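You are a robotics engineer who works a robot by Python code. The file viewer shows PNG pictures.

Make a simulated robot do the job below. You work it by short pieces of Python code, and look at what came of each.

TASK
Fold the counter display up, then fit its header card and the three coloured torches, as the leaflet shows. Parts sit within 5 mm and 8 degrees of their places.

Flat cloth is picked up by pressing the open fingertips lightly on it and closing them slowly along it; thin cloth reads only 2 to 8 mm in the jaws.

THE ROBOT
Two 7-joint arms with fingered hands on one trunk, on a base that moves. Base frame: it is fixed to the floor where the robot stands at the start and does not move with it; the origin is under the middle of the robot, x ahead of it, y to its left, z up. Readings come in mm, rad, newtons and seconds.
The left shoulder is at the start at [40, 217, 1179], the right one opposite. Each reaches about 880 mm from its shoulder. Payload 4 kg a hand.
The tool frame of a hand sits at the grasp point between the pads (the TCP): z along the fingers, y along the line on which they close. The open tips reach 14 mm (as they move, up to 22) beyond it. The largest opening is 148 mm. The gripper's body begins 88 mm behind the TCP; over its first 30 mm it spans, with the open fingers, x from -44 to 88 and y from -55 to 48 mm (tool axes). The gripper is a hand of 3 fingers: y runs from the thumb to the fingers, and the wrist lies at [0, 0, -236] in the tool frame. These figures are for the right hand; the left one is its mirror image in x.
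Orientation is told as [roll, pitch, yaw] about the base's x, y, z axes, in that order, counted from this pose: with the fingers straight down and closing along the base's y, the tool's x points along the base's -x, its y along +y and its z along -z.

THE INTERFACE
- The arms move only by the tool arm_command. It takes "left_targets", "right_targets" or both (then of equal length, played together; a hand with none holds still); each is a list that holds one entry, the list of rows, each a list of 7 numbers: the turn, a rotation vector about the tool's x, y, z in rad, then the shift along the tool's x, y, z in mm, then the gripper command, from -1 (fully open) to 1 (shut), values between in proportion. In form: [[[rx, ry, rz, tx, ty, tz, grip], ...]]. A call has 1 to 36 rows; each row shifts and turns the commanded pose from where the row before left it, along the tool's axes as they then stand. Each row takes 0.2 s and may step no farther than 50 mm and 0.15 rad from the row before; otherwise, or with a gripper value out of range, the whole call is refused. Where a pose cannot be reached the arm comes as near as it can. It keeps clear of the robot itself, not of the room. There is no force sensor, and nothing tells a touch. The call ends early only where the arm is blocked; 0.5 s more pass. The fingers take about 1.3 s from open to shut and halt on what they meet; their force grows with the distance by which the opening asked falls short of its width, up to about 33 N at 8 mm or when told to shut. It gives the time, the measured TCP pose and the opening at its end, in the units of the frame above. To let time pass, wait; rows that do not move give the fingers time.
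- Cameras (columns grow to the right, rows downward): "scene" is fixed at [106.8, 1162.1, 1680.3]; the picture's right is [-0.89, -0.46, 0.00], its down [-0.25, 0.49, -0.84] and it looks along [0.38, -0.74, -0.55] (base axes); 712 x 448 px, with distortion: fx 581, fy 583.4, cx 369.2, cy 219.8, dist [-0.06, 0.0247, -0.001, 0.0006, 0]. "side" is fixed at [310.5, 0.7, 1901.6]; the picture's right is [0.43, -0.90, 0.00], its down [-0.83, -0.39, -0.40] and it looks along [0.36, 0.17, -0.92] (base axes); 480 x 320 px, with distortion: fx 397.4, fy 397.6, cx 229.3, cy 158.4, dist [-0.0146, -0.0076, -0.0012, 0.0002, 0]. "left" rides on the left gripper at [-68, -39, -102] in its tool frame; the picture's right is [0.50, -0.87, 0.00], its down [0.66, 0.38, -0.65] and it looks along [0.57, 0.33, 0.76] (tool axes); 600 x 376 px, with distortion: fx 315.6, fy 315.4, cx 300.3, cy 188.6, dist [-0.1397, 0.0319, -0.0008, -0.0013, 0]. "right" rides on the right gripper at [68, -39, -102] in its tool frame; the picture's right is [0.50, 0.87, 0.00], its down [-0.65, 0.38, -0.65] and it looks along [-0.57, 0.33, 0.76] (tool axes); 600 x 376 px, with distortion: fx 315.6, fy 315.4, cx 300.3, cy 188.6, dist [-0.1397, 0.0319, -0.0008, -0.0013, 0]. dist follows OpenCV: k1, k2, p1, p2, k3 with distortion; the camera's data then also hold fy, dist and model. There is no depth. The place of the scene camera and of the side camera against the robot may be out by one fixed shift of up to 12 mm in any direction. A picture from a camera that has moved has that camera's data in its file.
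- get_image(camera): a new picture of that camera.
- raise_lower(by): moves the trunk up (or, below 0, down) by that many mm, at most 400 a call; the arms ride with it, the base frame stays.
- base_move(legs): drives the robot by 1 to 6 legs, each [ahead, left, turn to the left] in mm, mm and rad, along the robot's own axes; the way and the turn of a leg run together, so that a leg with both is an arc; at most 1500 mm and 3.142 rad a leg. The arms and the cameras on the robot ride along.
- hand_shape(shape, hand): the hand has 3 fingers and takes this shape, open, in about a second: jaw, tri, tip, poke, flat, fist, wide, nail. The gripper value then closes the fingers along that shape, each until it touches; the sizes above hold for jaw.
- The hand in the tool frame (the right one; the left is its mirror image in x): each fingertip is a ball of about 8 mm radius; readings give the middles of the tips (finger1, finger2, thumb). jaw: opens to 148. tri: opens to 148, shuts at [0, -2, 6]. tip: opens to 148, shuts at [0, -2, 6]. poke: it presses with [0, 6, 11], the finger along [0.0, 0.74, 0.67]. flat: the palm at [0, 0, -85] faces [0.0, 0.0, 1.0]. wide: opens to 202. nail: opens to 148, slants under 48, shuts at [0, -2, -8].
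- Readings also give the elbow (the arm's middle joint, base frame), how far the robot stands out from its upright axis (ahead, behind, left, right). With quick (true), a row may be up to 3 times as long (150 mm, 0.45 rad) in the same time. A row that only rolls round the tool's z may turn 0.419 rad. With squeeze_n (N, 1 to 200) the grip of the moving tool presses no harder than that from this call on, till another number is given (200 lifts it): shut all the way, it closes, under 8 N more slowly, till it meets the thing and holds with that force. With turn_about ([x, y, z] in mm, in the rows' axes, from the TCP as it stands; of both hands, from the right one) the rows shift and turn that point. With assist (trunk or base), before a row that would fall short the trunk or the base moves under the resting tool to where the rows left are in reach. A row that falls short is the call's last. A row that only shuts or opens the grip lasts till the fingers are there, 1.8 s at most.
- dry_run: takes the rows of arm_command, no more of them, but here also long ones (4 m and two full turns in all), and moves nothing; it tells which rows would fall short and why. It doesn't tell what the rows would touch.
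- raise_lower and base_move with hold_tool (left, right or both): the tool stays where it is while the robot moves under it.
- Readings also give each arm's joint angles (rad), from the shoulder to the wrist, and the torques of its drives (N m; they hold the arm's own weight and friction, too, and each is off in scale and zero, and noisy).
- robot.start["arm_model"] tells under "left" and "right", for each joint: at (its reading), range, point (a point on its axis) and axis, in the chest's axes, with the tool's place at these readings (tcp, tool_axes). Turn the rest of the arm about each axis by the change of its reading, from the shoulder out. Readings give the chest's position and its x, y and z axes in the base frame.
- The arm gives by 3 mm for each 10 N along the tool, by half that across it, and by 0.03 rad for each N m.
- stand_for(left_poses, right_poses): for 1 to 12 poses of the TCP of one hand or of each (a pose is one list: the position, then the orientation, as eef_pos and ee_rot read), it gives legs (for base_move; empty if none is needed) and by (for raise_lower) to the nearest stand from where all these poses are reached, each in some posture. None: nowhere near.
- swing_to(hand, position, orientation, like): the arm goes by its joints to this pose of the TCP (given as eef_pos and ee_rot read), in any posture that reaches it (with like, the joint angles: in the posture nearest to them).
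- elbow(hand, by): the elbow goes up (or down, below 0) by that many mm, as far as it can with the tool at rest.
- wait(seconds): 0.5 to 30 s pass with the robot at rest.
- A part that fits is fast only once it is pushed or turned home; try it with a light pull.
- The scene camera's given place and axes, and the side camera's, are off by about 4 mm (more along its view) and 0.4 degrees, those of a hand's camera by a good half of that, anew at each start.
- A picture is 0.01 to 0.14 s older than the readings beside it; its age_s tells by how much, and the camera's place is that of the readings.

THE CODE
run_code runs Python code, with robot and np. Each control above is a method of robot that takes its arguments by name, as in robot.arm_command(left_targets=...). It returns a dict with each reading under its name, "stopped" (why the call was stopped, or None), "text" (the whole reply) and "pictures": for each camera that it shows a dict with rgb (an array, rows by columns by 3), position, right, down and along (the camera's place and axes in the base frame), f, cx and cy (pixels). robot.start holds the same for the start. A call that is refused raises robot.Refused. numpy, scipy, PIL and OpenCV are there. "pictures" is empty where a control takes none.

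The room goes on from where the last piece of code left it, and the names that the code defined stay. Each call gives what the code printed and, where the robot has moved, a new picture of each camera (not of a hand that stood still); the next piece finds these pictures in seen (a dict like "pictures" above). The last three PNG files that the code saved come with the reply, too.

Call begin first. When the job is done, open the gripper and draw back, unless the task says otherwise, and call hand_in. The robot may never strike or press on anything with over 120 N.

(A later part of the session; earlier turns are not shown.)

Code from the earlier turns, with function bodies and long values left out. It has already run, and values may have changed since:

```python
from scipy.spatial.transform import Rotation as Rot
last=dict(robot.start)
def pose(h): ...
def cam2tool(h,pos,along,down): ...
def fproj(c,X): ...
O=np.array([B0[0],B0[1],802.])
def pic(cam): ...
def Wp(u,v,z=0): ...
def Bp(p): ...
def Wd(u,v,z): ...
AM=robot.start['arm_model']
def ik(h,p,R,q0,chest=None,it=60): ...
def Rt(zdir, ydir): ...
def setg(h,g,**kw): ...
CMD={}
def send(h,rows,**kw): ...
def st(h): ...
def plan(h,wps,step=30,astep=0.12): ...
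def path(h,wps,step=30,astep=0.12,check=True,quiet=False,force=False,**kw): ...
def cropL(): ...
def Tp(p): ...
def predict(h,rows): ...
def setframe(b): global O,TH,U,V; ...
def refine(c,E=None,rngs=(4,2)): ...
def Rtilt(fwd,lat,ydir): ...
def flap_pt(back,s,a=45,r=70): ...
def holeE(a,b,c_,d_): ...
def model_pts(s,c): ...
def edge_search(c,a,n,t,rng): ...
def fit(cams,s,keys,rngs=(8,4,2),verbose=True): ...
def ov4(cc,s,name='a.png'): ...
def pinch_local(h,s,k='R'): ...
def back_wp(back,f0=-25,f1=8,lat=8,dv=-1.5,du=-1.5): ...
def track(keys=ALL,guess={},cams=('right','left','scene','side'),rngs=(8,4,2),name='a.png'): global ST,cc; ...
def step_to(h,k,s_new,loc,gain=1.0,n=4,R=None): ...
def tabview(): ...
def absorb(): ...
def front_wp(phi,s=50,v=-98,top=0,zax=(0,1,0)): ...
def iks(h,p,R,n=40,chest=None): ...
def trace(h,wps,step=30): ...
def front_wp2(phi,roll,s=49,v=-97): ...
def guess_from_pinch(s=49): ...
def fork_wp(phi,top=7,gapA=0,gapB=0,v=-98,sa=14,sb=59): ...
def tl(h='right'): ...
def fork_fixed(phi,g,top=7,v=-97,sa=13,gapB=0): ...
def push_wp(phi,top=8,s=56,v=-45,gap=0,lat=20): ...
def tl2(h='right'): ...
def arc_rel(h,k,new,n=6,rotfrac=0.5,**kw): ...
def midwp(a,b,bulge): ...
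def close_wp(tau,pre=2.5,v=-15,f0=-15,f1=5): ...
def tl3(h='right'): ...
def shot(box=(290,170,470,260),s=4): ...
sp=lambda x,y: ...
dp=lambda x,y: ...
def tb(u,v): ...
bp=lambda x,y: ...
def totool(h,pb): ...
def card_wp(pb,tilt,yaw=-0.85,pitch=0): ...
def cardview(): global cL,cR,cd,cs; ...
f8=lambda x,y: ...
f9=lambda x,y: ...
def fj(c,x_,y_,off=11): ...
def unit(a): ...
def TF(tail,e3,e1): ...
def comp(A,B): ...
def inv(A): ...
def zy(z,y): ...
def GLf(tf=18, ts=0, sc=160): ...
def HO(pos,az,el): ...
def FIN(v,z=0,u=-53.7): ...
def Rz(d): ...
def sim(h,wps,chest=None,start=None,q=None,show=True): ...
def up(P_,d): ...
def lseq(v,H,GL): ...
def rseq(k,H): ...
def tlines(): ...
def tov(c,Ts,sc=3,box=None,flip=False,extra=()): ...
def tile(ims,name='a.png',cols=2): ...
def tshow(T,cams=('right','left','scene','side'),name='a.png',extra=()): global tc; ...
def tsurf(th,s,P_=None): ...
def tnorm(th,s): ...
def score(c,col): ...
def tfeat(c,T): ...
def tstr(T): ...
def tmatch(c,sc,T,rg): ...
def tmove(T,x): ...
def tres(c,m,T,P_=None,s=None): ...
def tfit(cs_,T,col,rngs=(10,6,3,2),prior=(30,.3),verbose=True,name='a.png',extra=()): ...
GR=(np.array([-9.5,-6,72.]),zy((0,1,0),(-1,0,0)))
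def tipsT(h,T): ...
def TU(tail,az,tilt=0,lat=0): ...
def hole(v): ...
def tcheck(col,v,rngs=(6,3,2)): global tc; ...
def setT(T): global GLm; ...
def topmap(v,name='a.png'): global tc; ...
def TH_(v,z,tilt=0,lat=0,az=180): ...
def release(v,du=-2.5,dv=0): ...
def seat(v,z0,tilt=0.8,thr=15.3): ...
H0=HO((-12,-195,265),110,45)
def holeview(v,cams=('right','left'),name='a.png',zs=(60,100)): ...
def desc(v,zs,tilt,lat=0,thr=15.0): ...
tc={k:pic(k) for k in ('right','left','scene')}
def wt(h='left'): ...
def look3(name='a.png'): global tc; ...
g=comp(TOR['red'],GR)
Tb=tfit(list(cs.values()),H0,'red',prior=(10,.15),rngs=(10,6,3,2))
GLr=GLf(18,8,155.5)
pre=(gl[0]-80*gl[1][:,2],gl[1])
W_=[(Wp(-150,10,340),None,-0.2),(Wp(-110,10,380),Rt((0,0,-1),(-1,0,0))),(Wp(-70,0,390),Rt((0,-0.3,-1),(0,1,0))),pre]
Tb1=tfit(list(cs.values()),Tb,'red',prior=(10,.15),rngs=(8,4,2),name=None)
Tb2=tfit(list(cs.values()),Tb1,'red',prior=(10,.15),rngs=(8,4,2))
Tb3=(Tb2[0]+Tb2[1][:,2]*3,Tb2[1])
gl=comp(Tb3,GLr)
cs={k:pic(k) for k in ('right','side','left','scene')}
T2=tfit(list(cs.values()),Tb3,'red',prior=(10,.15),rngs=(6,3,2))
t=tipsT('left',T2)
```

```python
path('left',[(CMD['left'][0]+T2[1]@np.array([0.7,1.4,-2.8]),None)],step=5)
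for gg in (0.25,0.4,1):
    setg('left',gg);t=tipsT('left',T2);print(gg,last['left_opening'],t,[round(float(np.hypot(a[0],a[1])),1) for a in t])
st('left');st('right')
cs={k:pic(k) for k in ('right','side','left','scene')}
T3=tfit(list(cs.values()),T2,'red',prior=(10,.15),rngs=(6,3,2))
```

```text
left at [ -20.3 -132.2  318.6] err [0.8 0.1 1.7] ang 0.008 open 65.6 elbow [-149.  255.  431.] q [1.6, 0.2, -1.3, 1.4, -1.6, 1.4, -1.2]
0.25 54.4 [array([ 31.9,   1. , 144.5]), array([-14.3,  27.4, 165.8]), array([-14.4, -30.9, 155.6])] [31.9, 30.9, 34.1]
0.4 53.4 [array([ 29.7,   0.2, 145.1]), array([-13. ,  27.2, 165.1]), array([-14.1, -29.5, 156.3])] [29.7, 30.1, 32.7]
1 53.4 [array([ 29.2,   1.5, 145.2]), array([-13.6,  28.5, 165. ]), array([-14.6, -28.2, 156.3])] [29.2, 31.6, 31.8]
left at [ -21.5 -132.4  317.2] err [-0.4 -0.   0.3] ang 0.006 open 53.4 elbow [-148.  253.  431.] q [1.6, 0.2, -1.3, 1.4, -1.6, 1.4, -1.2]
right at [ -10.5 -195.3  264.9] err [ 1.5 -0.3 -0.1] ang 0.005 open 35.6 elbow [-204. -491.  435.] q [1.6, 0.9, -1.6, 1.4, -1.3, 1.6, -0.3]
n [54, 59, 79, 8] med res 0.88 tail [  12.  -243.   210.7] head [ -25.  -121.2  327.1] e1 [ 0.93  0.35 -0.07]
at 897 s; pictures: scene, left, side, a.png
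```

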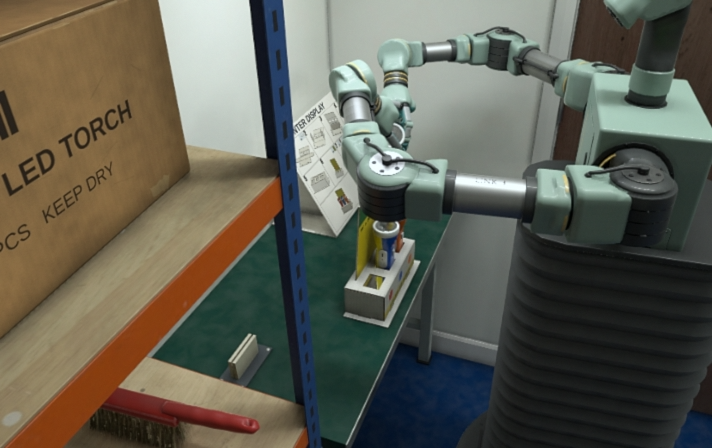

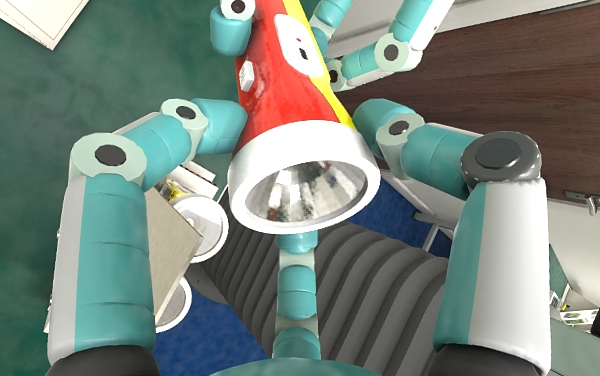

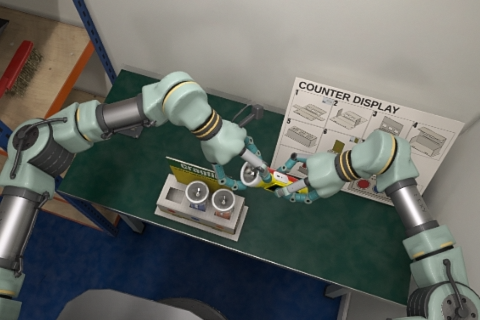

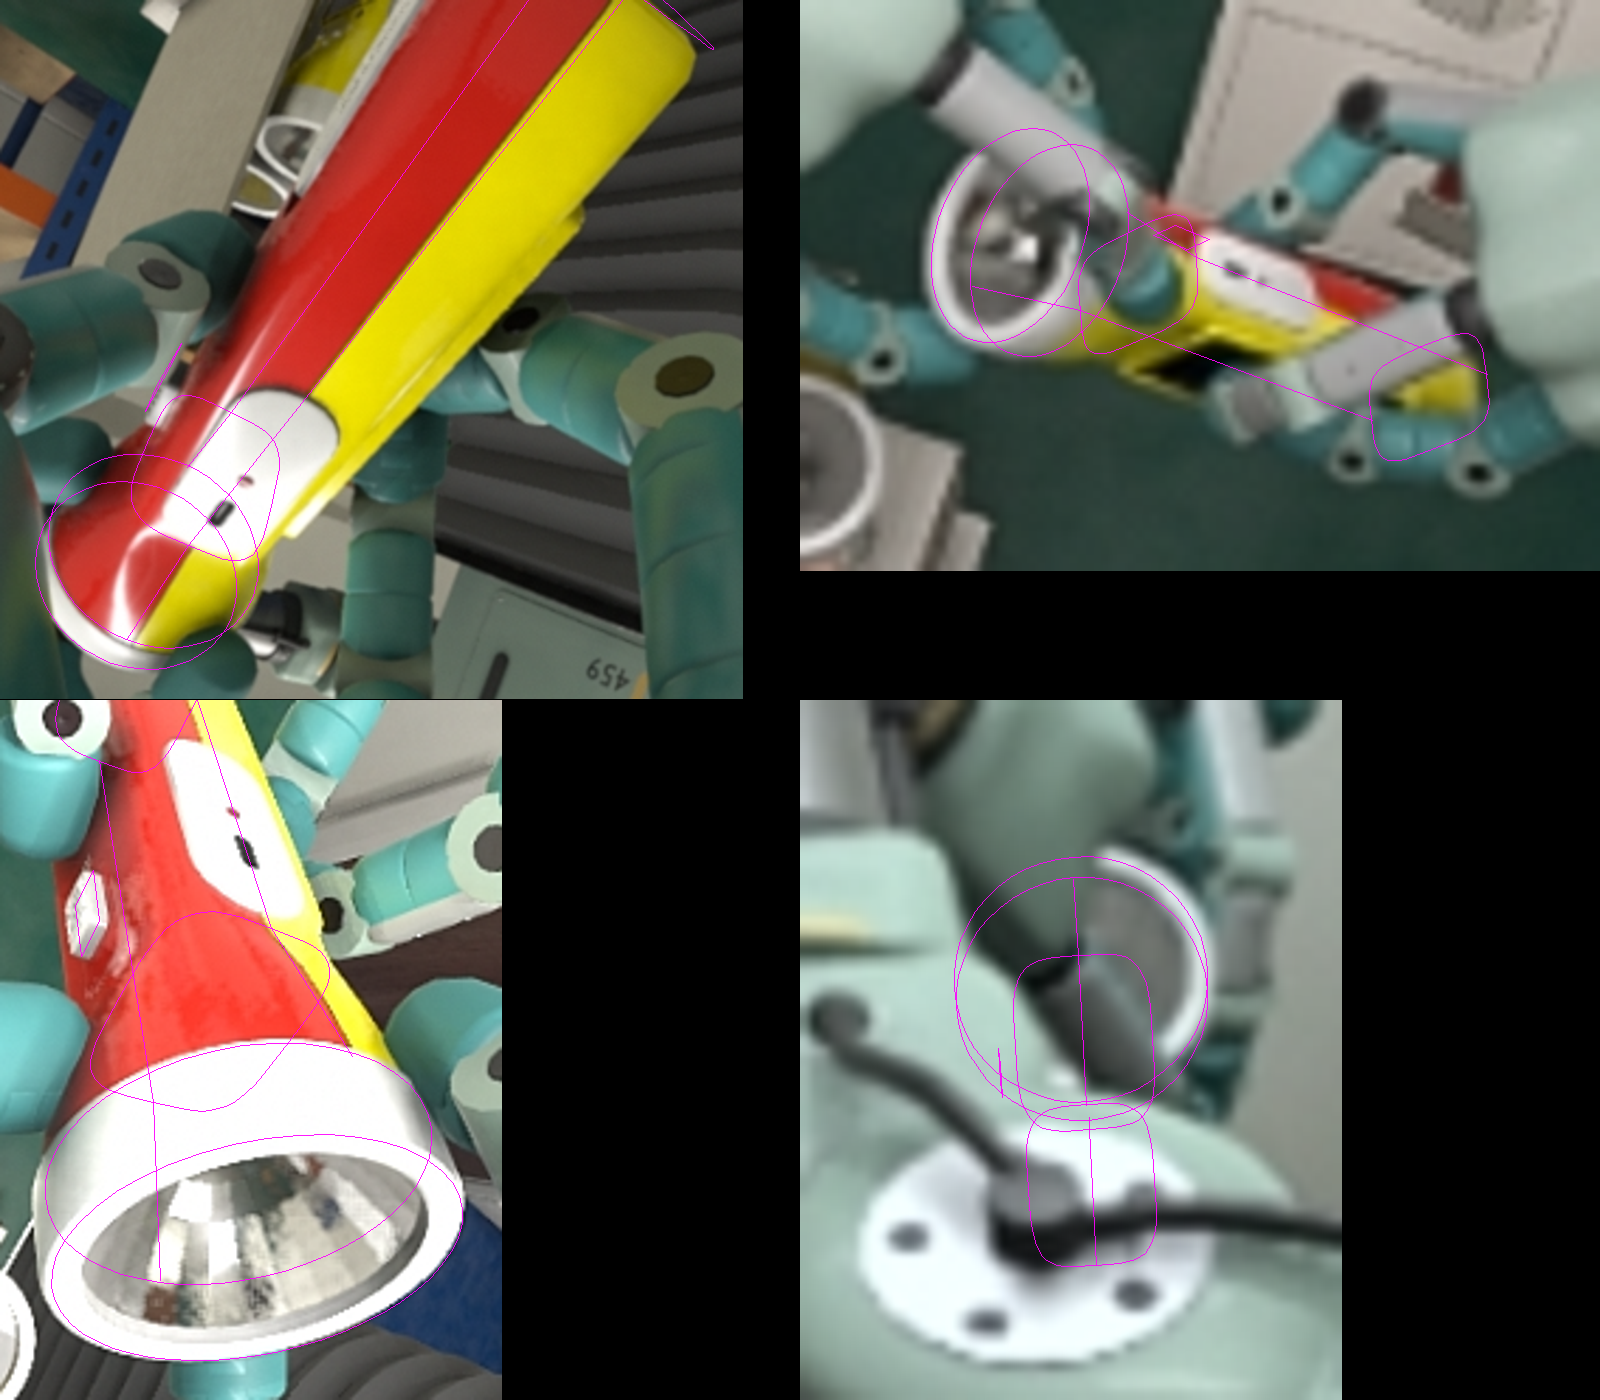

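```python
c=cs['left'];P=pose('left')
for ts in (8,4,2,0,-3,-8):
    G=GLf(18,ts,151.5);T=comp(P,inv(G))
    pts=np.array([[15,-19,0],[0,-20.5,0],[-15,-19,0],[16,0,0],[15,19,0],[18,-22.6,-4]])
    print(ts,fproj(c,T[0]+pts@T[1].T).round().tolist())
    Tf=comp(FIN(70.5),G)
    print('   tips',[Bp(Tf[0]+Tf[1]@np.array(t)).round(1).tolist() for t in last['left_fingertips']])
for cp_ in [(-250,-20,170),(-230,30,150),(-220,-60,150),(-200,-120,150),(-240,70,170)]:
    cp=Wp(*cp_)
    for dn in (Wd(0,0,1),Wd(0,-1,1),Wd(0,-1,0)):
        PV=cam2tool('right',cp,Wp(-54,70,85)-cp,dn)
        print(cp_,Bp(dn+O).round(),'tcp',Bp(PV[0]).round(),'wrist',Bp(PV[0]-236*PV[1][:,2]).round(),[Bp(PV[0]+PV[1]@np.array(t)).round().tolist() for t in ([47,27,6],[-47,27,6],[0,-54,6])])
print(Bp(np.array(last['chest_position'])) if 'chest_position' in last else [k for k in last if 'chest' in k])
```

```text
8 [[253.0, -35.0], [273.0, -26.0], [291.0, -14.0], [240.0, -10.0], [230.0, 14.0], [251.0, -44.0]]
   tips [[-82.5, 70.5, 143.4], [-39.6, 41.9, 160.9], [-38.0, 99.0, 154.8]]
4 [[247.0, -22.0], [267.0, -14.0], [284.0, -3.0], [234.0, 2.0], [225.0, 26.0], [245.0, -31.0]]
   tips [[-82.5, 70.4, 143.4], [-39.1, 41.6, 159.1], [-38.5, 99.0, 156.6]]
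2 [[244.0, -16.0], [264.0, -8.0], [281.0, 3.0], [231.0, 8.0], [222.0, 31.0], [242.0, -24.0]]
   tips [[-82.5, 70.5, 143.4], [-38.9, 41.5, 158.2], [-38.8, 98.9, 157.6]]
0 [[241.0, -10.0], [261.0, -2.0], [277.0, 9.0], [229.0, 14.0], [220.0, 37.0], [239.0, -18.0]]
   tips [[-82.5, 70.5, 143.4], [-38.6, 41.5, 157.2], [-39.0, 98.8, 158.5]]
-3 [[237.0, -1.0], [256.0, 7.0], [272.0, 18.0], [225.0, 23.0], [216.0, 46.0], [234.0, -9.0]]
   tips [[-82.5, 70.6, 143.4], [-38.3, 41.4, 155.8], [-39.3, 98.6, 159.9]]
-8 [[230.0, 15.0], [249.0, 22.0], [265.0, 32.0], [218.0, 38.0], [210.0, 61.0], [227.0, 7.0]]
   tips [[-82.5, 70.7, 143.4], [-37.8, 41.4, 153.4], [-39.8, 98.1, 162.1]]
(-250, -20, 170) [0. 0. 1.] tcp [-143.   30.  117.] wrist [-242.  -16.  326.] [[-182.0, 63.0, 99.0], [-96.0, 51.0, 136.0], [-142.0, -22.0, 99.0]]
(-250, -20, 170) [ 0. -1.  1.] tcp [-144.   34.  119.] wrist [-212. -126.  278.] [[-169.0, 77.0, 142.0], [-90.0, 28.0, 127.0], [-167.0, 11.0, 76.0]]
(-250, -20, 170) [ 0. -1.  0.] tcp [-142.   36.  124.] wrist [-238. -175.  165.] [[-144.0, 54.0, 176.0], [-95.0, 18.0, 103.0], [-181.0, 54.0, 90.0]]
(-230, 30, 150) [0. 0. 1.] tcp [-113.   57.  100.] wrist [-226.   31.  306.] [[-144.0, 98.0, 82.0], [-64.0, 68.0, 121.0], [-123.0, 7.0, 82.0]]
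(-230, 30, 150) [ 0. -1.  1.] tcp [-113.   62.  102.] wrist [-218.  -81.  259.] [[-130.0, 109.0, 125.0], [-62.0, 45.0, 112.0], [-140.0, 43.0, 59.0]]
(-230, 30, 150) [ 0. -1.  0.] tcp [-112.   63.  107.] wrist [-246. -125.  156.] [[-113.0, 84.0, 157.0], [-68.0, 35.0, 91.0], [-145.0, 84.0, 69.0]]
(-220, -60, 150) [0. 0. 1.] tcp [-124.   16.  106.] wrist [-223.  -61.  306.] [[-169.0, 40.0, 86.0], [-85.0, 46.0, 129.0], [-111.0, -33.0, 86.0]]
(-220, -60, 150) [ 0. -1.  1.] tcp [-126.   19.  108.] wrist [-167. -153.  264.] [[-164.0, 54.0, 127.0], [-74.0, 27.0, 121.0], [-138.0, -10.0, 64.0]]
(-220, -60, 150) [ 0. -1.  0.] tcp [-126.   22.  114.] wrist [-175. -208.  133.] [[-132.0, 34.0, 166.0], [-75.0, 15.0, 94.0], [-166.0, 33.0, 79.0]]
(-200, -120, 150) [0. 0. 1.] tcp [-125.  -22.  110.] wrist [-205. -126.  306.] [[-174.0, -9.0, 90.0], [-96.0, 16.0, 135.0], [-100.0, -65.0, 90.0]]
(-200, -120, 150) [ 0. -1.  1.] tcp [-128.  -19.  112.] wrist [-137. -190.  274.] [[-175.0, 4.0, 125.0], [-81.0, 3.0, 129.0], [-127.0, -52.0, 68.0]]
(-200, -120, 150) [ 0. -1.  0.] tcp [-128.  -17.  118.] wrist [-125. -253.  117.] [[-134.0, -11.0, 172.0], [-79.0, -10.0, 96.0], [-172.0, -11.0, 87.0]]
(-240, 70, 170) [0. 0. 1.] tcp [-125.   70.  110.] wrist [-223.   70.  325.] [[-147.0, 117.0, 94.0], [-73.0, 70.0, 127.0], [-147.0, 24.0, 94.0]]
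(-240, 70, 170) [ 0. -1.  1.] tcp [-124.   75.  113.] wrist [-243.  -39.  281.] [[-128.0, 125.0, 135.0], [-77.0, 48.0, 118.0], [-157.0, 62.0, 72.0]]
(-240, 70, 170) [ 0. -1.  0.] tcp [-122.   76.  117.] wrist [-284.  -78.  191.] [[-114.0, 101.0, 165.0], [-86.0, 39.0, 100.0], [-153.0, 101.0, 79.0]]
['chest position', 'chest axes']
at 897 s; pictures: none, as the robot has not moved
```

```python
for gg in (0.4,0.2,0.0):
    setg('right',gg);print(gg,last['right_opening'],last['left_opening'])
cs={k:pic(k) for k in ('right','side','left','scene')}
T4=tfit(list(cs.values()),T3,'red',prior=(10,.15),rngs=(8,4,2),name=None)
print(tipsT('right',T4))
send('right',[[0,0,0,0,0,-10,0.0]]*7)
cs={k:pic(k) for k in ('right','side','left','scene')}
T4=tfit(list(cs.values()),T4,'red',prior=(10,.15),rngs=(8,4,2))
print(tipsT('left',T4));st('left');st('right')
print({k:v for k,v in last.items() if 'out' in k or 'chest' in k or 'base' in k})
```

```text
0.4 39.3 53.4
0.2 60.3 53.4
0.0 73.3 53.4
n [50, 71, 82, 14] med res 0.73 tail [  13.4 -242.3  212.3] head [ -25.1 -120.3  328. ] e1 [0.96 0.28 0.03]
[array([-31. ,   4.2,  34.8]), array([-33.5,  -0.2, 109.8]), array([34.4,  6.2, 75.1])]
n [65, 90, 73, 8] med res 0.66 tail [  10.3 -239.6  208.2] head [ -24.7 -121.2  328.6] e1 [ 0.95  0.31 -0.03]
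[array([ 28.2,   2.1, 145. ]), array([-17.4,  29.1, 161.4]), array([-17.3, -27.5, 155.6])]
left at [ -22.3 -130.9  318. ] err [-1.3  1.5  1.1] ang 0.006 open 53.4 elbow [-150.  257.  431.] q [1.6, 0.2, -1.3, 1.4, -1.6, 1.4, -1.2]
right at [   4.2 -241.8  314.3] err [-0.7 -0.3 -0.2] ang 0.007 open 73.7 elbow [-209. -493.  460.] q [1.7, 0.9, -1.6, 1.3, -1.3, 1.9, -0.5]
{'stands out': [614.0, 276.0, 324.0, 554.0], 'chest position': [104.6, 121.6, 1229.1], 'chest axes': [[0.9803, 0.1973, -0.0052], [-0.1973, 0.9803, 0.0017], [0.0054, -0.0006, 1.0]], "right joints allow a turn about the tool's z of": [3.665, -2.443], "left joints allow a turn about the tool's z of": [1.745, -4.189]}
at 903 s; pictures: scene, right, side, a.png
```

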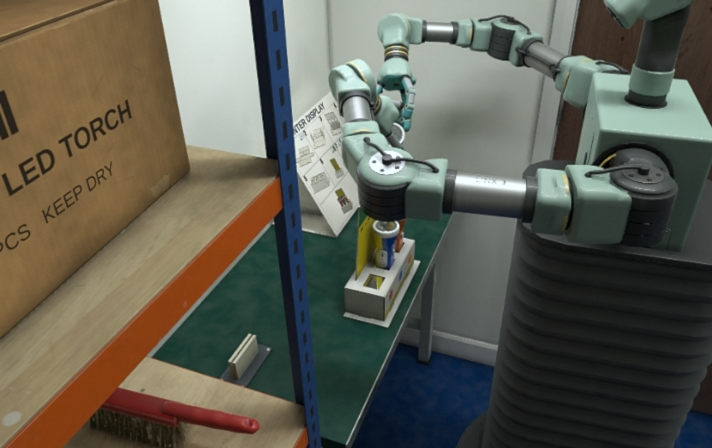

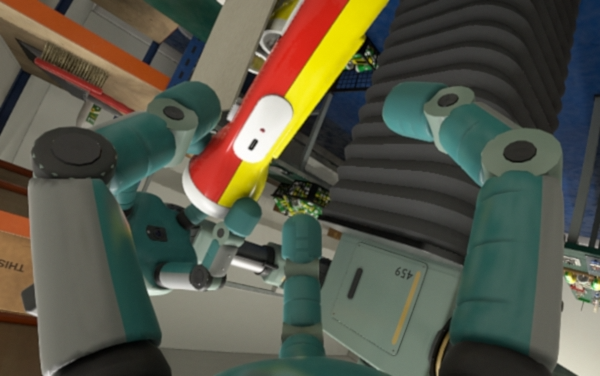

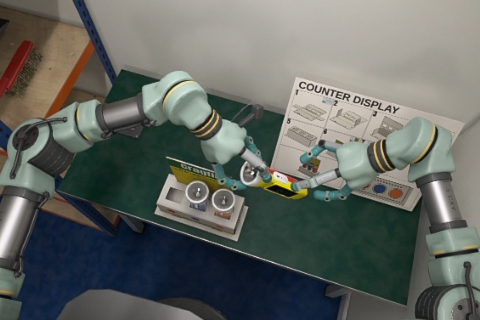

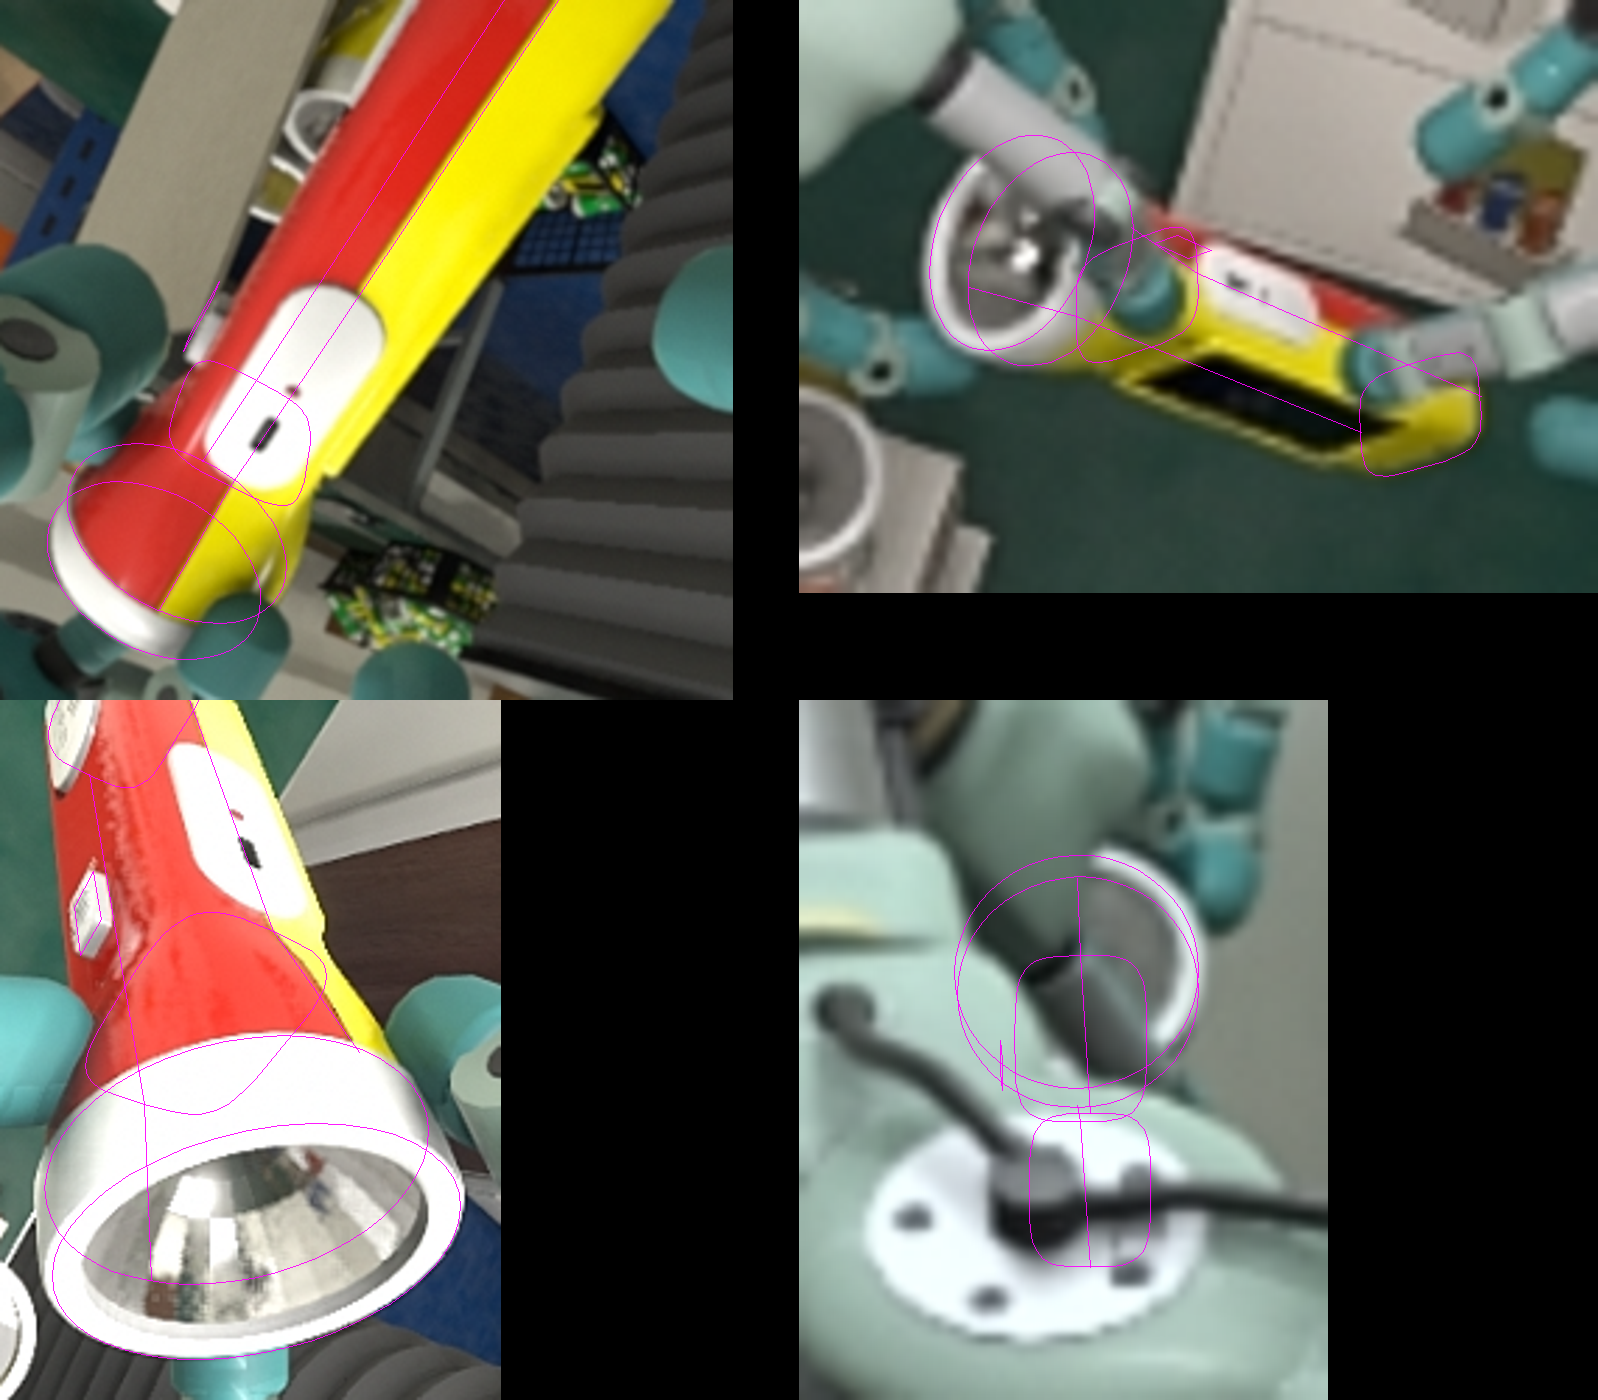

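```python
GLm=comp(inv(T4),pose('left'))
W_=[comp(T,GLm) for T in (up(T4,(-110,10,0)),TU((-160,-90,160),25),TU((-160,-50,150),75),TU((-150,0,140),125),TU((-135,30,125),165,2),TU((-128,66,115),180,3))]
sim('left',W_+[comp(TH_(70.5,85,3),GLm),comp(TH_(70.5,0,0),GLm)])
path('left',W_,step=15,astep=0.09)
print(Bp(np.array(last['chest position'])))
```

```text
[-132. -121.  318.] q [1.5, 0.3, -1.3, 1.9, -1.7, 1.3, -0.8] m 0.64 e 0 elbow [-156.  278.  419.] cl 179
   [-161.  -90.  318.] q [1.9, 0.0, -1.6, 1.5, -1.6, 1.9, -0.8] m 0.41 e 0 elbow [-154.  163.  537.] cl 198
   [-161.  -50.  308.] q [1.8, 0.3, -1.5, 1.8, -1.6, 1.7, 0.2] m 0.48 e 0 elbow [-159.  262.  503.] cl 196
   [-150.   -1.  298.] q [1.7, 0.5, -1.4, 2.1, -1.9, 1.6, 1.3] m 0.38 e 0 elbow [-182.  327.  492.] cl 150
   [-140.   29.  283.] q [1.8, 0.5, -1.5, 2.3, -2.2, 1.7, 2.0] m 0.22 e 0 elbow [-184.  331.  494.] cl 147
   [-136.   65.  273.] q [1.8, 0.5, -1.5, 2.4, -2.3, 1.8, 2.3] m 0.16 e 0 elbow [-194.  350.  489.] cl 142
   [-62.  70. 243.] q [1.7, 0.5, -1.6, 2.1, -2.3, 1.7, 2.1] m 0.28 e 0 elbow [-190.  350.  464.] cl 139
   [-53.  70. 158.] q [1.5, 0.5, -1.7, 2.0, -2.4, 1.6, 2.1] m 0.44 e 0 elbow [-186.  345.  408.] cl 138
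left at [-136.6   63.1  274.9] err [-0.8 -2.2  2.1] ang 0.008 open 53.4 elbow [-197.  367.  475.] q [1.7, 0.5, -1.4, 2.4, -2.3, 1.9, 2.2]
[-526.64  -33.28  426.5 ]
at 914 s; pictures: scene, left, side
```

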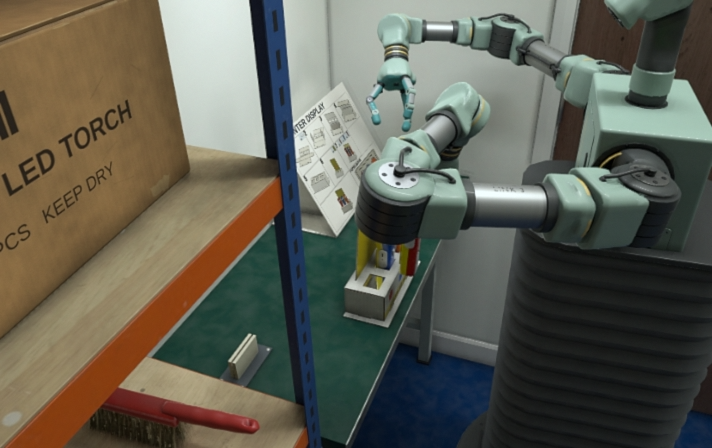

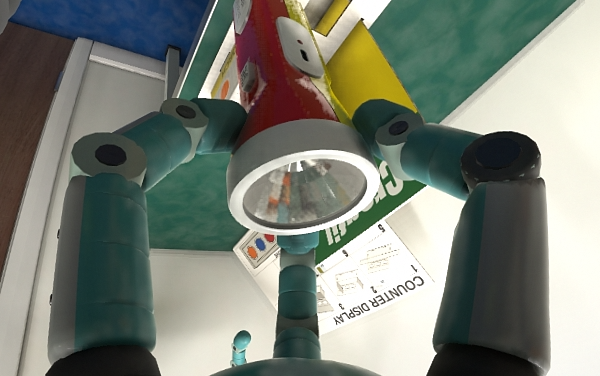

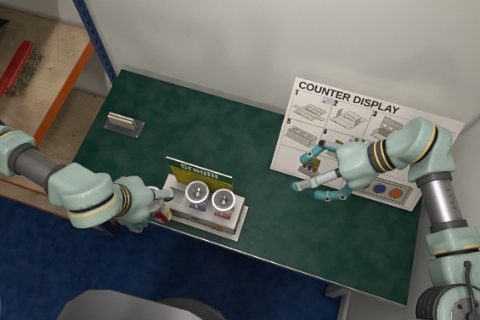

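```python
HP=np.array([[50,29,6],[-50,29,6],[0,-58,6],[66,38,-45],[-66,38,-45],[0,-76,-45],[45,26,-100],[-45,26,-100],[0,-52,-100],[75,-43,-105],[0,0,-140],[0,0,-190],[0,0,-236]],float)
HR=np.array([10,10,10,13,13,13,14,14,14,22,55,45,60],float)
def boxd(p,lo,hi): return np.linalg.norm(np.maximum(np.maximum(np.array(lo)-p,p-np.array(hi)),0),axis=-1)
Lp=[comp(TH_(70.5,z,3),GLm) for z in (0,45,85)]+[CMD['left']]
LP=np.vstack([Bp(P[0]+(HP*[-1,1,1])@P[1].T) for P in Lp]) if False else np.array([Bp(P[0]+P[1]@(h*[-1,1,1])) for P in Lp for h in HP]);LR=np.tile(HR,len(Lp))
def clear(P):
    X=np.array([Bp(P[0]+P[1]@h) for h in HP])
    d=[boxd(X,(-105,-123,0),(0,123,70))-HR,boxd(X,(-85,-100,0),(-15,100,260))-HR,boxd(X,(-126,-640,-40),(300,440,0))-HR,np.hypot(X[:,0]+527,X[:,1]+33)-200-HR,
       boxd(X,(-165,35,115),(-85,100,290))-HR,(np.linalg.norm(X[:,None]-LP[None],axis=2)-LR[None]-HR[:,None]).min(1)]
    return np.array([a.min() for a in d])
rg=np.array(AM['right']['range']);q0=np.array(last['right_joint angles']);res=[]
tgt=np.array([-54,70,85.])
for az in (35,45,55,62):
  for dist in (250,280,310):
    for el in (10,20,30):
      for roll in (-90,-60,-30,0,30):
        a,e,r=np.radians([az,el,roll]);cp_=tgt+dist*np.array([-np.cos(a)*np.cos(e),-np.sin(a)*np.cos(e),np.sin(e)])
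        al=unit(Wd(*(tgt-cp_)));dn=unit(Wd(0,0,1)-al*al[2]);dn=Rot.from_rotvec(-al*r).apply(dn)
        P=cam2tool('right',Wp(*cp_),al,dn);cl=clear(P)
        if cl.min()<25: continue
        q,er,pts=ik('right',P[0],P[1],q0,None)
        for _ in range(3): q,er,pts=ik('right',P[0],P[1],q,None)
        m=np.minimum(q-rg[:,0],rg[:,1]-q).min();E=Tp(pts[3])
        if er<1 and m>0.1: res.append((az,dist,el,roll,cl.round(),round(m,2),E.round(),P,q))
for r in res: print(r[:7],Bp(r[7][0]).round(),r[8].round(1))
```

```text
at 914 s; pictures: none, as the robot has not moved
```

```python
res=[];cnt=[0,0]
for az in (30,40,50,60,66):
  for dist in (240,270,300,340):
    for el in (12,22,32,42):
      for roll in range(-180,180,30):
       for pit in (0,12,22):
        a,e,r=np.radians([az,el,roll]);cp_=tgt+dist*np.array([-np.cos(a)*np.cos(e),-np.sin(a)*np.cos(e),np.sin(e)])
        al=unit(Wd(*(tgt-cp_)));dn=unit(Wd(0,0,1)-al*al[2]);dn=Rot.from_rotvec(-al*r).apply(dn)
        pr=np.radians(pit);al,dn=al*np.cos(pr)+dn*np.sin(pr),dn*np.cos(pr)-al*np.sin(pr)
        P=cam2tool('right',Wp(*cp_),al,dn);cl=clear(P)
        if cl.min()<18: continue
        cnt[0]+=1
        q,er,pts=ik('right',P[0],P[1],np.array([1.5,1.0,-1.7,1.9,-1.6,1.1,1.1]),None,it=80)
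        m=np.minimum(q-rg[:,0],rg[:,1]-q).min();E=Tp(pts[3])
        if er<1 and m>0.08: res.append((az,dist,el,roll,pit,cl.round(),round(m,2),E.round(),P,q))
print(cnt,len(res),rg.round(2).tolist())
for r in sorted(res,key=lambda r:(r[0],-r[5].min()))[:40]: print(r[:8],Bp(r[8][0]).round(),r[9].round(1))
```

```text
[219, 0] 60 [[-1.15, 2.97], [-0.4, 2.57], [-2.57, 2.57], [0.03, 2.51], [-2.86, 2.86], [-2.86, 2.86], [-3.0, 3.0]]
(30, 270, 22, -120, 12, array([20., 27., 77., 27., 32., 57.]), np.float64(0.22), array([-390., -488.,  146.])) [-162.  -13.  129.] [ 0.2  0.7 -1.   2.3 -0.3 -0.5  2.2]
(40, 300, 22, -150, 0, array([40., 47., 71., 45., 52., 80.]), np.float64(0.41), array([-424., -487.,  138.])) [-175.  -28.  154.] [ 0.   0.7 -0.9  2.1  0.6  0.3  1.3]
(40, 300, 32, -150, 0, array([51., 40., 99., 47., 40., 60.]), np.float64(0.21), array([-433., -474.,  127.])) [-164.  -19.  180.] [ 0.   0.7 -0.7  2.3  0.4 -0.2  1.8]
(40, 340, 32, -120, 0, array([ 83.,  54., 143.,  39.,  56.,  70.]), np.float64(0.1), array([-311., -556.,  269.])) [-193.  -39.  200.] [ 0.7  1.  -1.4  2.4 -0.3 -0.2  2.5]
(40, 300, 32, -150, 12, array([46., 38., 94., 37., 45., 72.]), np.float64(0.09), array([-428., -493.,  142.])) [-166.  -38.  161.] [ 0.   0.7 -0.8  2.4  0.1 -0.5  2.3]
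(40, 340, 32, -150, 0, array([ 84.,  66., 128.,  36.,  69.,  73.]), np.float64(0.09), array([-461., -492.,  138.])) [-190.  -41.  201.] [-0.1  0.7 -0.6  2.4  0.5 -0.2  1.7]
(40, 300, 22, -150, 12, array([34., 52., 64., 35., 57., 90.]), np.float64(0.29), array([-484., -474.,  125.])) [-174.  -45.  133.] [-0.2  0.6 -0.7  2.2  0.5 -0.   1.5]
(40, 300, 12, -150, 0, array([31., 48., 44., 37., 60., 91.]), np.float64(0.65), array([-387., -480.,  141.])) [-183.  -34.  126.] [ 0.2  0.7 -1.2  1.9  0.4  0.8  1.1]
(40, 300, 22, -120, 0, array([31., 32., 93., 44., 49., 75.]), np.float64(0.35), array([-354., -525.,  194.])) [-177.  -27.  152.] [ 0.3  0.9 -1.1  2.2 -0.1  0.2  1.8]
(40, 300, 12, -150, 12, array([ 30.,  50.,  35.,  35.,  64., 109.]), np.float64(0.54), array([-441., -487.,  136.])) [-179.  -49.  103.] [-0.   0.7 -1.   2.   0.6  0.5  1.1]
(40, 300, 22, -120, 12, array([28., 29., 87., 44., 66., 92.]), np.float64(0.24), array([-377., -536.,  196.])) [-167.  -49.  140.] [ 0.2  0.9 -1.   2.3 -0.2 -0.1  2.1]
(40, 300, 32, -120, 0, array([ 53.,  28., 120.,  58.,  33.,  51.]), np.float64(0.22), array([-291., -533.,  251.])) [-167.  -18.  178.] [ 0.7  0.9 -1.4  2.3 -0.4 -0.1  2.5]
(40, 300, 12, -150, 22, array([ 36.,  56.,  34.,  26.,  72., 124.]), np.float64(0.44), array([-500., -475.,  126.])) [-179.  -63.   86.] [-0.2  0.6 -0.7  2.1  0.6  0.2  1.2]
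(40, 300, 22, -150, 22, array([ 40.,  51.,  62.,  26.,  64., 104.]), np.float64(0.19), array([-510., -470.,  124.])) [-177.  -61.  117.] [-0.3  0.6 -0.6  2.3  0.3 -0.3  1.8]
(40, 340, 22, -120, 0, array([ 61.,  61., 112.,  26.,  79.,  92.]), np.float64(0.25), array([-379., -549.,  212.])) [-206.  -50.  167.] [ 0.3  1.  -1.1  2.3  0.   0.2  1.7]
(40, 340, 22, -150, 12, array([ 66.,  80.,  93.,  25.,  94., 122.]), np.float64(0.19), array([-512., -498.,  146.])) [-203.  -69.  148.] [-0.3  0.7 -0.6  2.3  0.7  0.   1.3]
(40, 340, 22, -120, 12, array([ 59.,  57., 107.,  25.,  91., 111.]), np.float64(0.14), array([-410., -557.,  212.])) [-196.  -73.  155.] [ 0.1  1.  -0.9  2.4 -0.1 -0.1  1.9]
(40, 340, 22, -90, 0, array([ 81.,  43., 141.,  25.,  73.,  79.]), np.float64(0.15), array([-259., -552.,  339.])) [-207.  -50.  164.] [ 1.2  1.  -2.   2.4 -1.  -0.1  2.8]
(40, 300, 22, -120, 22, array([ 24.,  28.,  86.,  44.,  75., 106.]), np.float64(0.14), array([-369., -548.,  214.])) [-162.  -69.  132.] [ 0.3  1.  -1.2  2.4 -0.3 -0.4  2.4]
(40, 340, 22, -150, 0, array([ 71.,  75.,  98.,  23.,  75., 106.]), np.float64(0.3), array([-438., -517.,  161.])) [-204.  -52.  169.] [-0.   0.8 -0.9  2.2  0.7  0.4  1.1]
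(40, 340, 22, -150, 22, array([ 69.,  80.,  89.,  23., 101., 134.]), np.float64(0.1), array([-548., -485.,  143.])) [-205.  -85.  132.] [-0.4  0.7 -0.5  2.4  0.5 -0.3  1.6]
(40, 300, 12, -90, 0, array([ 36.,  20., 102.,  35.,  54.,  82.]), np.float64(0.38), array([-315., -535.,  232.])) [-186.  -32.  121.] [ 0.6  0.9 -1.3  2.1 -0.6  0.2  1.9]
(40, 340, 12, -150, 12, array([ 60.,  80.,  65.,  20., 102., 140.]), np.float64(0.46), array([-448., -517.,  160.])) [-209.  -74.  112.] [-0.   0.8 -1.   2.1  0.6  0.6  1. ]
(40, 340, 12, -150, 22, array([ 66.,  86.,  61.,  20., 108., 152.]), np.float64(0.37), array([-509., -509.,  155.])) [-209.  -88.   94.] [-0.3  0.8 -0.8  2.1  0.8  0.4  1. ]
(40, 270, 22, -150, 22, array([19., 30., 43., 29., 37., 87.]), np.float64(0.27), array([-484., -456.,  113.])) [-155.  -43.  106.] [-0.2  0.6 -0.6  2.2  0.2 -0.3  1.9]
(40, 270, 32, -150, 22, array([23., 19., 71., 31., 31., 68.]), np.float64(0.09), array([-356., -506.,  174.])) [-151.  -39.  132.] [ 0.3  0.8 -1.2  2.4 -0.1 -0.8  2.8]
(40, 300, 12, -90, 12, array([35., 19., 96., 34., 59., 87.]), np.float64(0.28), array([-338., -548.,  232.])) [-169.  -54.  121.] [ 0.5  1.  -1.3  2.2 -0.6 -0.1  2.1]
(40, 340, 12, -120, 0, array([ 45.,  64.,  80.,  19.,  86., 118.]), np.float64(0.45), array([-388., -537.,  194.])) [-214.  -58.  132.] [ 0.2  0.9 -1.1  2.1  0.1  0.5  1.2]
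(40, 270, 22, -150, 0, array([18., 26., 55., 51., 28., 56.]), np.float64(0.49), array([-409., -465.,  125.])) [-154.  -10.  143.] [ 0.1  0.7 -0.9  2.   0.5  0.3  1.4]
(40, 270, 32, -150, 12, array([21., 18., 72., 41., 20., 51.]), np.float64(0.19), array([-409., -478.,  134.])) [-146.  -22.  145.] [ 0.1  0.7 -0.8  2.3  0.1 -0.5  2.3]
(50, 340, 22, -150, 0, array([ 43.,  53.,  85.,  54.,  94., 115.]), np.float64(0.43), array([-362., -548.,  218.])) [-180.  -76.  169.] [ 0.4  1.  -1.3  2.1  0.5  0.6  1.4]
(50, 340, 32, -150, 0, array([ 63.,  42., 119.,  62.,  81.,  80.]), np.float64(0.23), array([-374., -551.,  216.])) [-169.  -63.  201.] [ 0.3  1.  -1.   2.3  0.5  0.1  1.8]
(50, 340, 22, -150, 12, array([ 41.,  52.,  73.,  58., 104., 133.]), np.float64(0.32), array([-406., -559.,  215.])) [-176.  -92.  148.] [ 0.1  1.  -1.   2.2  0.6  0.3  1.5]
(50, 340, 22, -150, 22, array([ 38.,  51.,  70.,  61., 113., 147.]), np.float64(0.23), array([-449., -558.,  205.])) [-176. -109.  132.] [-0.1  1.  -0.7  2.3  0.6  0.   1.6]
(50, 340, 32, -150, 12, array([ 62.,  38., 111.,  65.,  90.,  99.]), np.float64(0.12), array([-392., -563.,  226.])) [-167.  -82.  182.] [ 0.2  1.  -0.9  2.4  0.3 -0.2  2.2]
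(50, 340, 12, -150, 0, array([ 36.,  55.,  51.,  50.,  99., 129.]), np.float64(0.68), array([-347., -524.,  197.])) [-188.  -85.  134.] [ 0.4  0.9 -1.4  1.8  0.3  1.1  1.2]
(50, 340, 22, -120, 22, array([ 36.,  37., 101.,  77., 125., 128.]), np.float64(0.23), array([-376., -585.,  271.])) [-160. -114.  147.] [ 0.3  1.2 -1.1  2.3 -0.1 -0.   2. ]
(50, 340, 22, -120, 0, array([ 42.,  35., 108.,  69.,  96., 106.]), np.float64(0.42), array([-326., -561.,  263.])) [-183.  -75.  167.] [ 0.6  1.1 -1.3  2.1 -0.1  0.5  1.8]
(50, 340, 12, -150, 22, array([ 34.,  57.,  35.,  59., 120., 164.]), np.float64(0.49), array([-415., -553.,  205.])) [-179. -113.   94.] [ 0.1  1.  -1.1  2.   0.6  0.6  1.2]
(50, 340, 12, -150, 12, array([ 33.,  53.,  37.,  55., 112., 152.]), np.float64(0.58), array([-380., -542.,  203.])) [-181.  -98.  112.] [ 0.3  1.  -1.3  1.9  0.5  0.8  1.2]
at 914 s; pictures: none, as the robot has not moved
```

```python
for r in sorted(res,key=lambda r:(r[0],-r[5].min()))[40:]: print(r[:8],Bp(r[8][0]).round(),r[9].round(1))
res2=[]
for cp_ in [(-230,-200,190),(-200,-230,200),(-250,-160,190),(-180,-260,200),(-260,-200,170),(-220,-170,230),(-240,-130,230),(-210,-260,170)]:
  for roll in range(-120,61,30):
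    cp_=np.array(cp_,float);r=np.radians(roll)
    al=unit(Wd(*(tgt-cp_)));dn=unit(Wd(0,0,1)-al*al[2]);dn=Rot.from_rotvec(-al*r).apply(dn)
    P=cam2tool('right',Wp(*cp_),al,dn);cl=clear(P)
    q,er,pts=ik('right',P[0],P[1],np.array([1.5,1.0,-1.7,1.9,-1.6,1.1,1.1]),None,it=80)
    m=np.minimum(q-rg[:,0],rg[:,1]-q).min();E=Tp(pts[3])
    if cl.min()>10 and er<1 and m>0.05: print(cp_,roll,cl.round(),round(m,2),E.round(),Bp(P[0]).round(),q.round(1));res2.append((cp_,roll,P))
```

```text
(50, 340, 12, -90, 22, array([ 47.,  30.,  94.,  73., 122., 148.]), np.float64(0.31), array([-376., -583.,  267.])) [-158. -120.  131.] [ 0.3  1.1 -1.1  2.2 -0.3  0.1  1.6]
(50, 340, 22, -120, 12, array([ 44.,  28., 102.,  78., 110., 115.]), np.float64(0.32), array([-355., -576.,  267.])) [-169.  -95.  155.] [ 0.5  1.1 -1.2  2.2 -0.   0.2  1.9]
(50, 340, 12, -90, 0, array([ 44.,  27., 108.,  75., 102., 126.]), np.float64(0.48), array([-312., -560.,  275.])) [-191.  -83.  129.] [ 0.7  1.1 -1.4  2.  -0.5  0.6  1.7]
(50, 340, 32, -120, 0, array([ 72.,  26., 141.,  75.,  75.,  69.]), np.float64(0.29), array([-298., -564.,  301.])) [-171.  -62.  200.] [ 0.9  1.1 -1.5  2.2 -0.3  0.3  2.4]
(50, 340, 42, -150, 0, array([ 89.,  25., 152.,  75.,  57.,  46.]), np.float64(0.1), array([-318., -553.,  256.])) [-154.  -45.  230.] [ 0.6  1.  -1.2  2.4  0.1 -0.2  2.6]
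(50, 340, 12, -60, 0, array([ 63.,  22.,  99.,  75.,  96., 120.]), np.float64(0.27), array([-276., -562.,  331.])) [-191.  -84.  126.] [ 1.1  1.1 -1.7  2.2 -1.4  0.4  2.5]
(50, 340, 32, -120, 12, array([ 72.,  22., 140.,  85.,  91.,  79.]), np.float64(0.18), array([-297., -577.,  337.])) [-159.  -83.  189.] [ 1.1  1.2 -1.7  2.3 -0.6 -0.   2.8]
(50, 300, 32, -150, 0, array([33., 20., 95., 81., 47., 64.]), np.float64(0.34), array([-355., -524.,  193.])) [-147.  -37.  180.] [ 0.3  0.9 -1.   2.2  0.4  0.1  1.9]
(50, 340, 12, -90, 12, array([ 43.,  20., 104.,  73., 110., 138.]), np.float64(0.39), array([-344., -575.,  275.])) [-171. -102.  130.] [ 0.6  1.1 -1.3  2.1 -0.4  0.3  1.6]
(50, 340, 22, -90, 22, array([ 78.,  20., 126.,  76., 106., 112.]), np.float64(0.16), array([-280., -577.,  387.])) [-151. -112.  167.] [ 1.4  1.2 -2.2  2.4 -0.9 -0.3  2.8]
(50, 340, 12, -60, 22, array([ 60.,  19.,  95.,  73., 108., 133.]), np.float64(0.14), array([-288., -579.,  368.])) [-160. -113.  151.] [ 1.3  1.2 -2.1  2.4 -0.8 -0.3  2. ]
(60, 340, 12, -90, 22, array([ 43.,  31.,  78., 131., 140., 148.]), np.float64(0.55), array([-329., -577.,  294.])) [-123. -135.  131.] [ 0.7  1.1 -1.3  2.  -0.3  0.5  1.6]
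(60, 340, 22, -120, 22, array([ 37.,  25., 101., 132., 139., 127.]), np.float64(0.45), array([-329., -583.,  307.])) [-127. -130.  147.] [ 0.7  1.2 -1.4  2.1 -0.2  0.4  2.1]
(60, 340, 22, -90, 22, array([ 62.,  22., 115., 131., 123., 116.]), np.float64(0.4), array([-303., -582.,  343.])) [-118. -126.  167.] [ 1.   1.2 -1.6  2.1 -0.8  0.4  2.3]
(60, 340, 22, -150, 12, array([ 20.,  24.,  65.,  99., 120., 129.]), np.float64(0.51), array([-340., -568.,  265.])) [-146. -111.  148.] [ 0.6  1.1 -1.4  2.   0.3  0.6  1.8]
(66, 340, 12, 0, 22, array([ 67.,  28., 134., 112., 109., 101.]), np.float64(0.08), array([-303., -583.,  346.])) [-137. -116.  172.] [ 1.1  1.2 -1.5  2.4 -2.6  0.5  2.5]
(66, 340, 12, -90, 22, array([ 27.,  31.,  68., 166., 148., 143.]), np.float64(0.71), array([-302., -566.,  299.])) [-101. -142.  131.] [ 0.8  1.1 -1.4  1.8 -0.4  0.7  1.6]
(66, 340, 12, 0, 12, array([ 49.,  25., 113., 112., 101., 102.]), np.float64(0.09), array([-272., -566.,  355.])) [-137. -115.  149.] [ 1.2  1.1 -1.7  2.4 -2.6  0.7  2.4]
(66, 340, 12, 0, 0, array([ 36.,  24.,  90., 112.,  98., 108.]), np.float64(0.12), array([-235., -541.,  368.])) [-139. -119.  122.] [ 1.3  1.  -1.8  2.4 -2.5  1.   2.4]
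(66, 340, 22, -90, 22, array([ 51.,  22., 112., 165., 130., 119.]), np.float64(0.56), array([-285., -571.,  340.])) [ -97. -131.  167.] [ 1.1  1.1 -1.5  2.  -0.7  0.6  2.1]
[-230. -200.  190.] -120 [ 25.  24.  79.  98. 108. 121.] 0.64 [-300. -550.  268.] [-167.  -93.  153.] [ 0.7  1.  -1.5  1.9 -0.2  0.9  1.7]
[-230. -200.  190.] -90 [ 58.  15. 122. 115. 105. 116.] 0.55 [-278. -554.  308.] [-168.  -93.  150.] [ 1.   1.  -1.5  2.  -0.6  0.7  1.9]
[-230. -200.  190.] -30 [53. 11. 98. 83. 89. 97.] 0.18 [-229. -536.  373.] [-167.  -96.  145.] [ 1.3  1.  -1.7  2.3 -2.   0.9  2.6]
[-200. -230.  200.] 0 [ 64.  30. 122. 102.  99.  92.] 0.05 [-211. -524.  402.] [-148. -121.  152.] [ 1.5  0.9 -1.8  2.5 -2.4  1.2  2.4]
[-250. -160.  190.] -120 [ 23.  20.  91.  75.  84. 104.] 0.51 [-322. -545.  240.] [-174.  -62.  151.] [ 0.6  1.  -1.3  2.  -0.1  0.6  1.7]
[-180. -260.  200.] -120 [ 51.  15.  85. 143. 147. 143.] 0.92 [-263. -540.  299.] [-141. -142.  163.] [ 1.   1.  -1.6  1.6 -0.4  1.3  1.7]
[-180. -260.  200.] 0 [ 79.  24. 124. 127. 122. 112.] 0.12 [-239. -550.  407.] [-137. -146.  154.] [ 1.5  1.  -1.8  2.4 -2.2  1.   2.1]
[-260. -200.  170.] -120 [ 23.  42.  71.  76. 113. 138.] 0.61 [-324. -554.  253.] [-187.  -96.  142.] [ 0.6  1.  -1.4  1.9 -0.1  0.8  1.5]
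[-260. -200.  170.] -90 [ 54.  31. 118.  89. 112. 135.] 0.48 [-305. -565.  294.] [-189.  -96.  139.] [ 0.8  1.1 -1.5  2.  -0.5  0.6  1.7]
[-260. -200.  170.] -60 [ 70.  23. 105.  84. 106. 128.] 0.29 [-279. -566.  340.] [-189.  -97.  136.] [ 1.1  1.1 -1.7  2.2 -1.3  0.5  2.3]
[-260. -200.  170.] -30 [ 68.  34.  95.  61.  96. 120.] 0.07 [-252. -551.  352.] [-187.  -99.  133.] [ 1.2  1.  -1.7  2.4 -2.3  0.8  2.8]
[-220. -170.  230.] 0 [ 73.  28. 140.  78.  55.  47.] 0.06 [-150. -444.  426.] [-156.  -77.  167.] [ 1.6  0.7 -1.8  2.5 -2.5  1.4  2.7]
[-240. -130.  230.] -120 [ 44.  16. 113.  75.  58.  67.] 0.36 [-305. -544.  254.] [-165.  -41.  172.] [ 0.7  1.  -1.3  2.2 -0.2  0.2  2.2]
[-240. -130.  230.] 0 [ 77.  29. 139.  54.  30.  37.] 0.08 [-127. -393.  421.] [-164.  -48.  164.] [ 1.6  0.5 -1.8  2.4 -2.5  1.6  2.9]
[-210. -260.  170.] -120 [ 36.  27.  49. 123. 149. 156.] 0.89 [-283. -544.  279.] [-160. -143.  144.] [ 0.9  1.  -1.6  1.6 -0.3  1.3  1.5]
[-210. -260.  170.] -90 [ 52.  22.  99. 143. 148. 148.] 0.77 [-275. -555.  314.] [-162. -143.  141.] [ 1.   1.1 -1.6  1.7 -0.6  1.1  1.5]
[-210. -260.  170.] -60 [ 68.  21.  87. 124. 142. 142.] 0.56 [-274. -566.  348.] [-162. -144.  138.] [ 1.2  1.1 -1.6  2.  -1.   0.9  1.7]
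[-210. -260.  170.] -30 [ 63.  27.  84. 110. 134. 136.] 0.3 [-273. -571.  375.] [-160. -145.  135.] [ 1.3  1.1 -1.7  2.2 -1.6  0.8  2. ]
at 914 s; pictures: none, as the robot has not moved
```

```python
for cp_ in [(-170,-250,215),(-160,-260,215),(-180,-235,215),(-150,-270,220)]:
    cp=Wp(*cp_);PV=cam2tool('right',cp,Wp(-54,70,90)-cp,Wd(0,0,1))
    W_=[(Wp(-20,-215,270),None,-0.25),(Wp(-110,-190,230),PV[1],-0.25),(*PV,-0.25)]
    rows=plan('right',W_,20,0.1);o=predict('right',rows);E=np.array([a[0] for a in o])
    print(cp_,clear(PV).round(),Bp(PV[0]).round(),E[:,1].min().round(),E[-1].round(),o[-1][2].round(2))
```

```text
(-170, -250, 215) [ 82.  16. 135. 131. 112.  97.] [-130. -137.  164.] -574.0 [-222. -535.  422.] [ 1.58  0.98 -1.82  2.36 -2.18  1.07  2.13]
(-160, -260, 215) [ 86.  12. 136. 142. 120. 104.] [-124. -146.  165.] -574.0 [-229. -542.  422.] [ 1.59  1.01 -1.81  2.33 -2.11  1.05  2.01]
(-180, -235, 215) [ 75.  19. 134. 119. 100.  86.] [-135. -125.  163.] -574.0 [-209. -523.  421.] [ 1.58  0.93 -1.82  2.39 -2.27  1.12  2.26]
(-150, -270, 220) [ 94.   9. 140. 153. 128. 111.] [-118. -155.  169.] -572.0 [-234. -547.  426.] [ 1.6   1.02 -1.81  2.29 -2.02  1.05  1.89]
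at 914 s; pictures: none, as the robot has not moved
```

```python
v=70.5
cs={k:pic(k) for k in ('side','left','scene')}
T5=tfit(list(cs.values()),comp(pose('left'),inv(GLm)),'red',rngs=(6,3,2),prior=(4,.05),name='c.png');print(tstr(comp(pose('left'),inv(GLm))))
path('left',[comp(TU((-90,v,98),180,3),GLm),comp(TH_(v,87,3),GLm)],step=8,astep=0.03)
print(last['left_joint torques'])
topmap(v,'b.png');holeview(v,('left','scene'))
print({k:Bp(c['position']).round(1) for k,c in tc.items()})
```

```text
n [32, 46, 45] med res 0.66 tail [-128.7   69.6  118. ] head [-137.    65.7  290.2] e1 [-1.   -0.07 -0.05]
tail [-128.9   64.4  117.1] head [-137.8   63.7  289.4] e1 [-1.    0.01 -0.05]
left at [-61.4  69.1 246.8] err [ 1.2 -0.8  2. ] ang 0.003 open 53.4 elbow [-196.  373.  447.] q [1.6, 0.5, -1.5, 2.1, -2.4, 1.8, 2.0]
[15.7, 0.37, 6.55, -0.6, -0.43, -0.31, -0.02]
{'right': array([  80.5, -342.4,  337.1]), 'left': array([-134.2,  147.7,  319.3]), 'scene': array([-396.9,  994.3,  875.6]), 'side': array([-333.4, -178.7, 1098.8])}
at 917 s; pictures: scene, left, side, c.png, b.png, a.png
```

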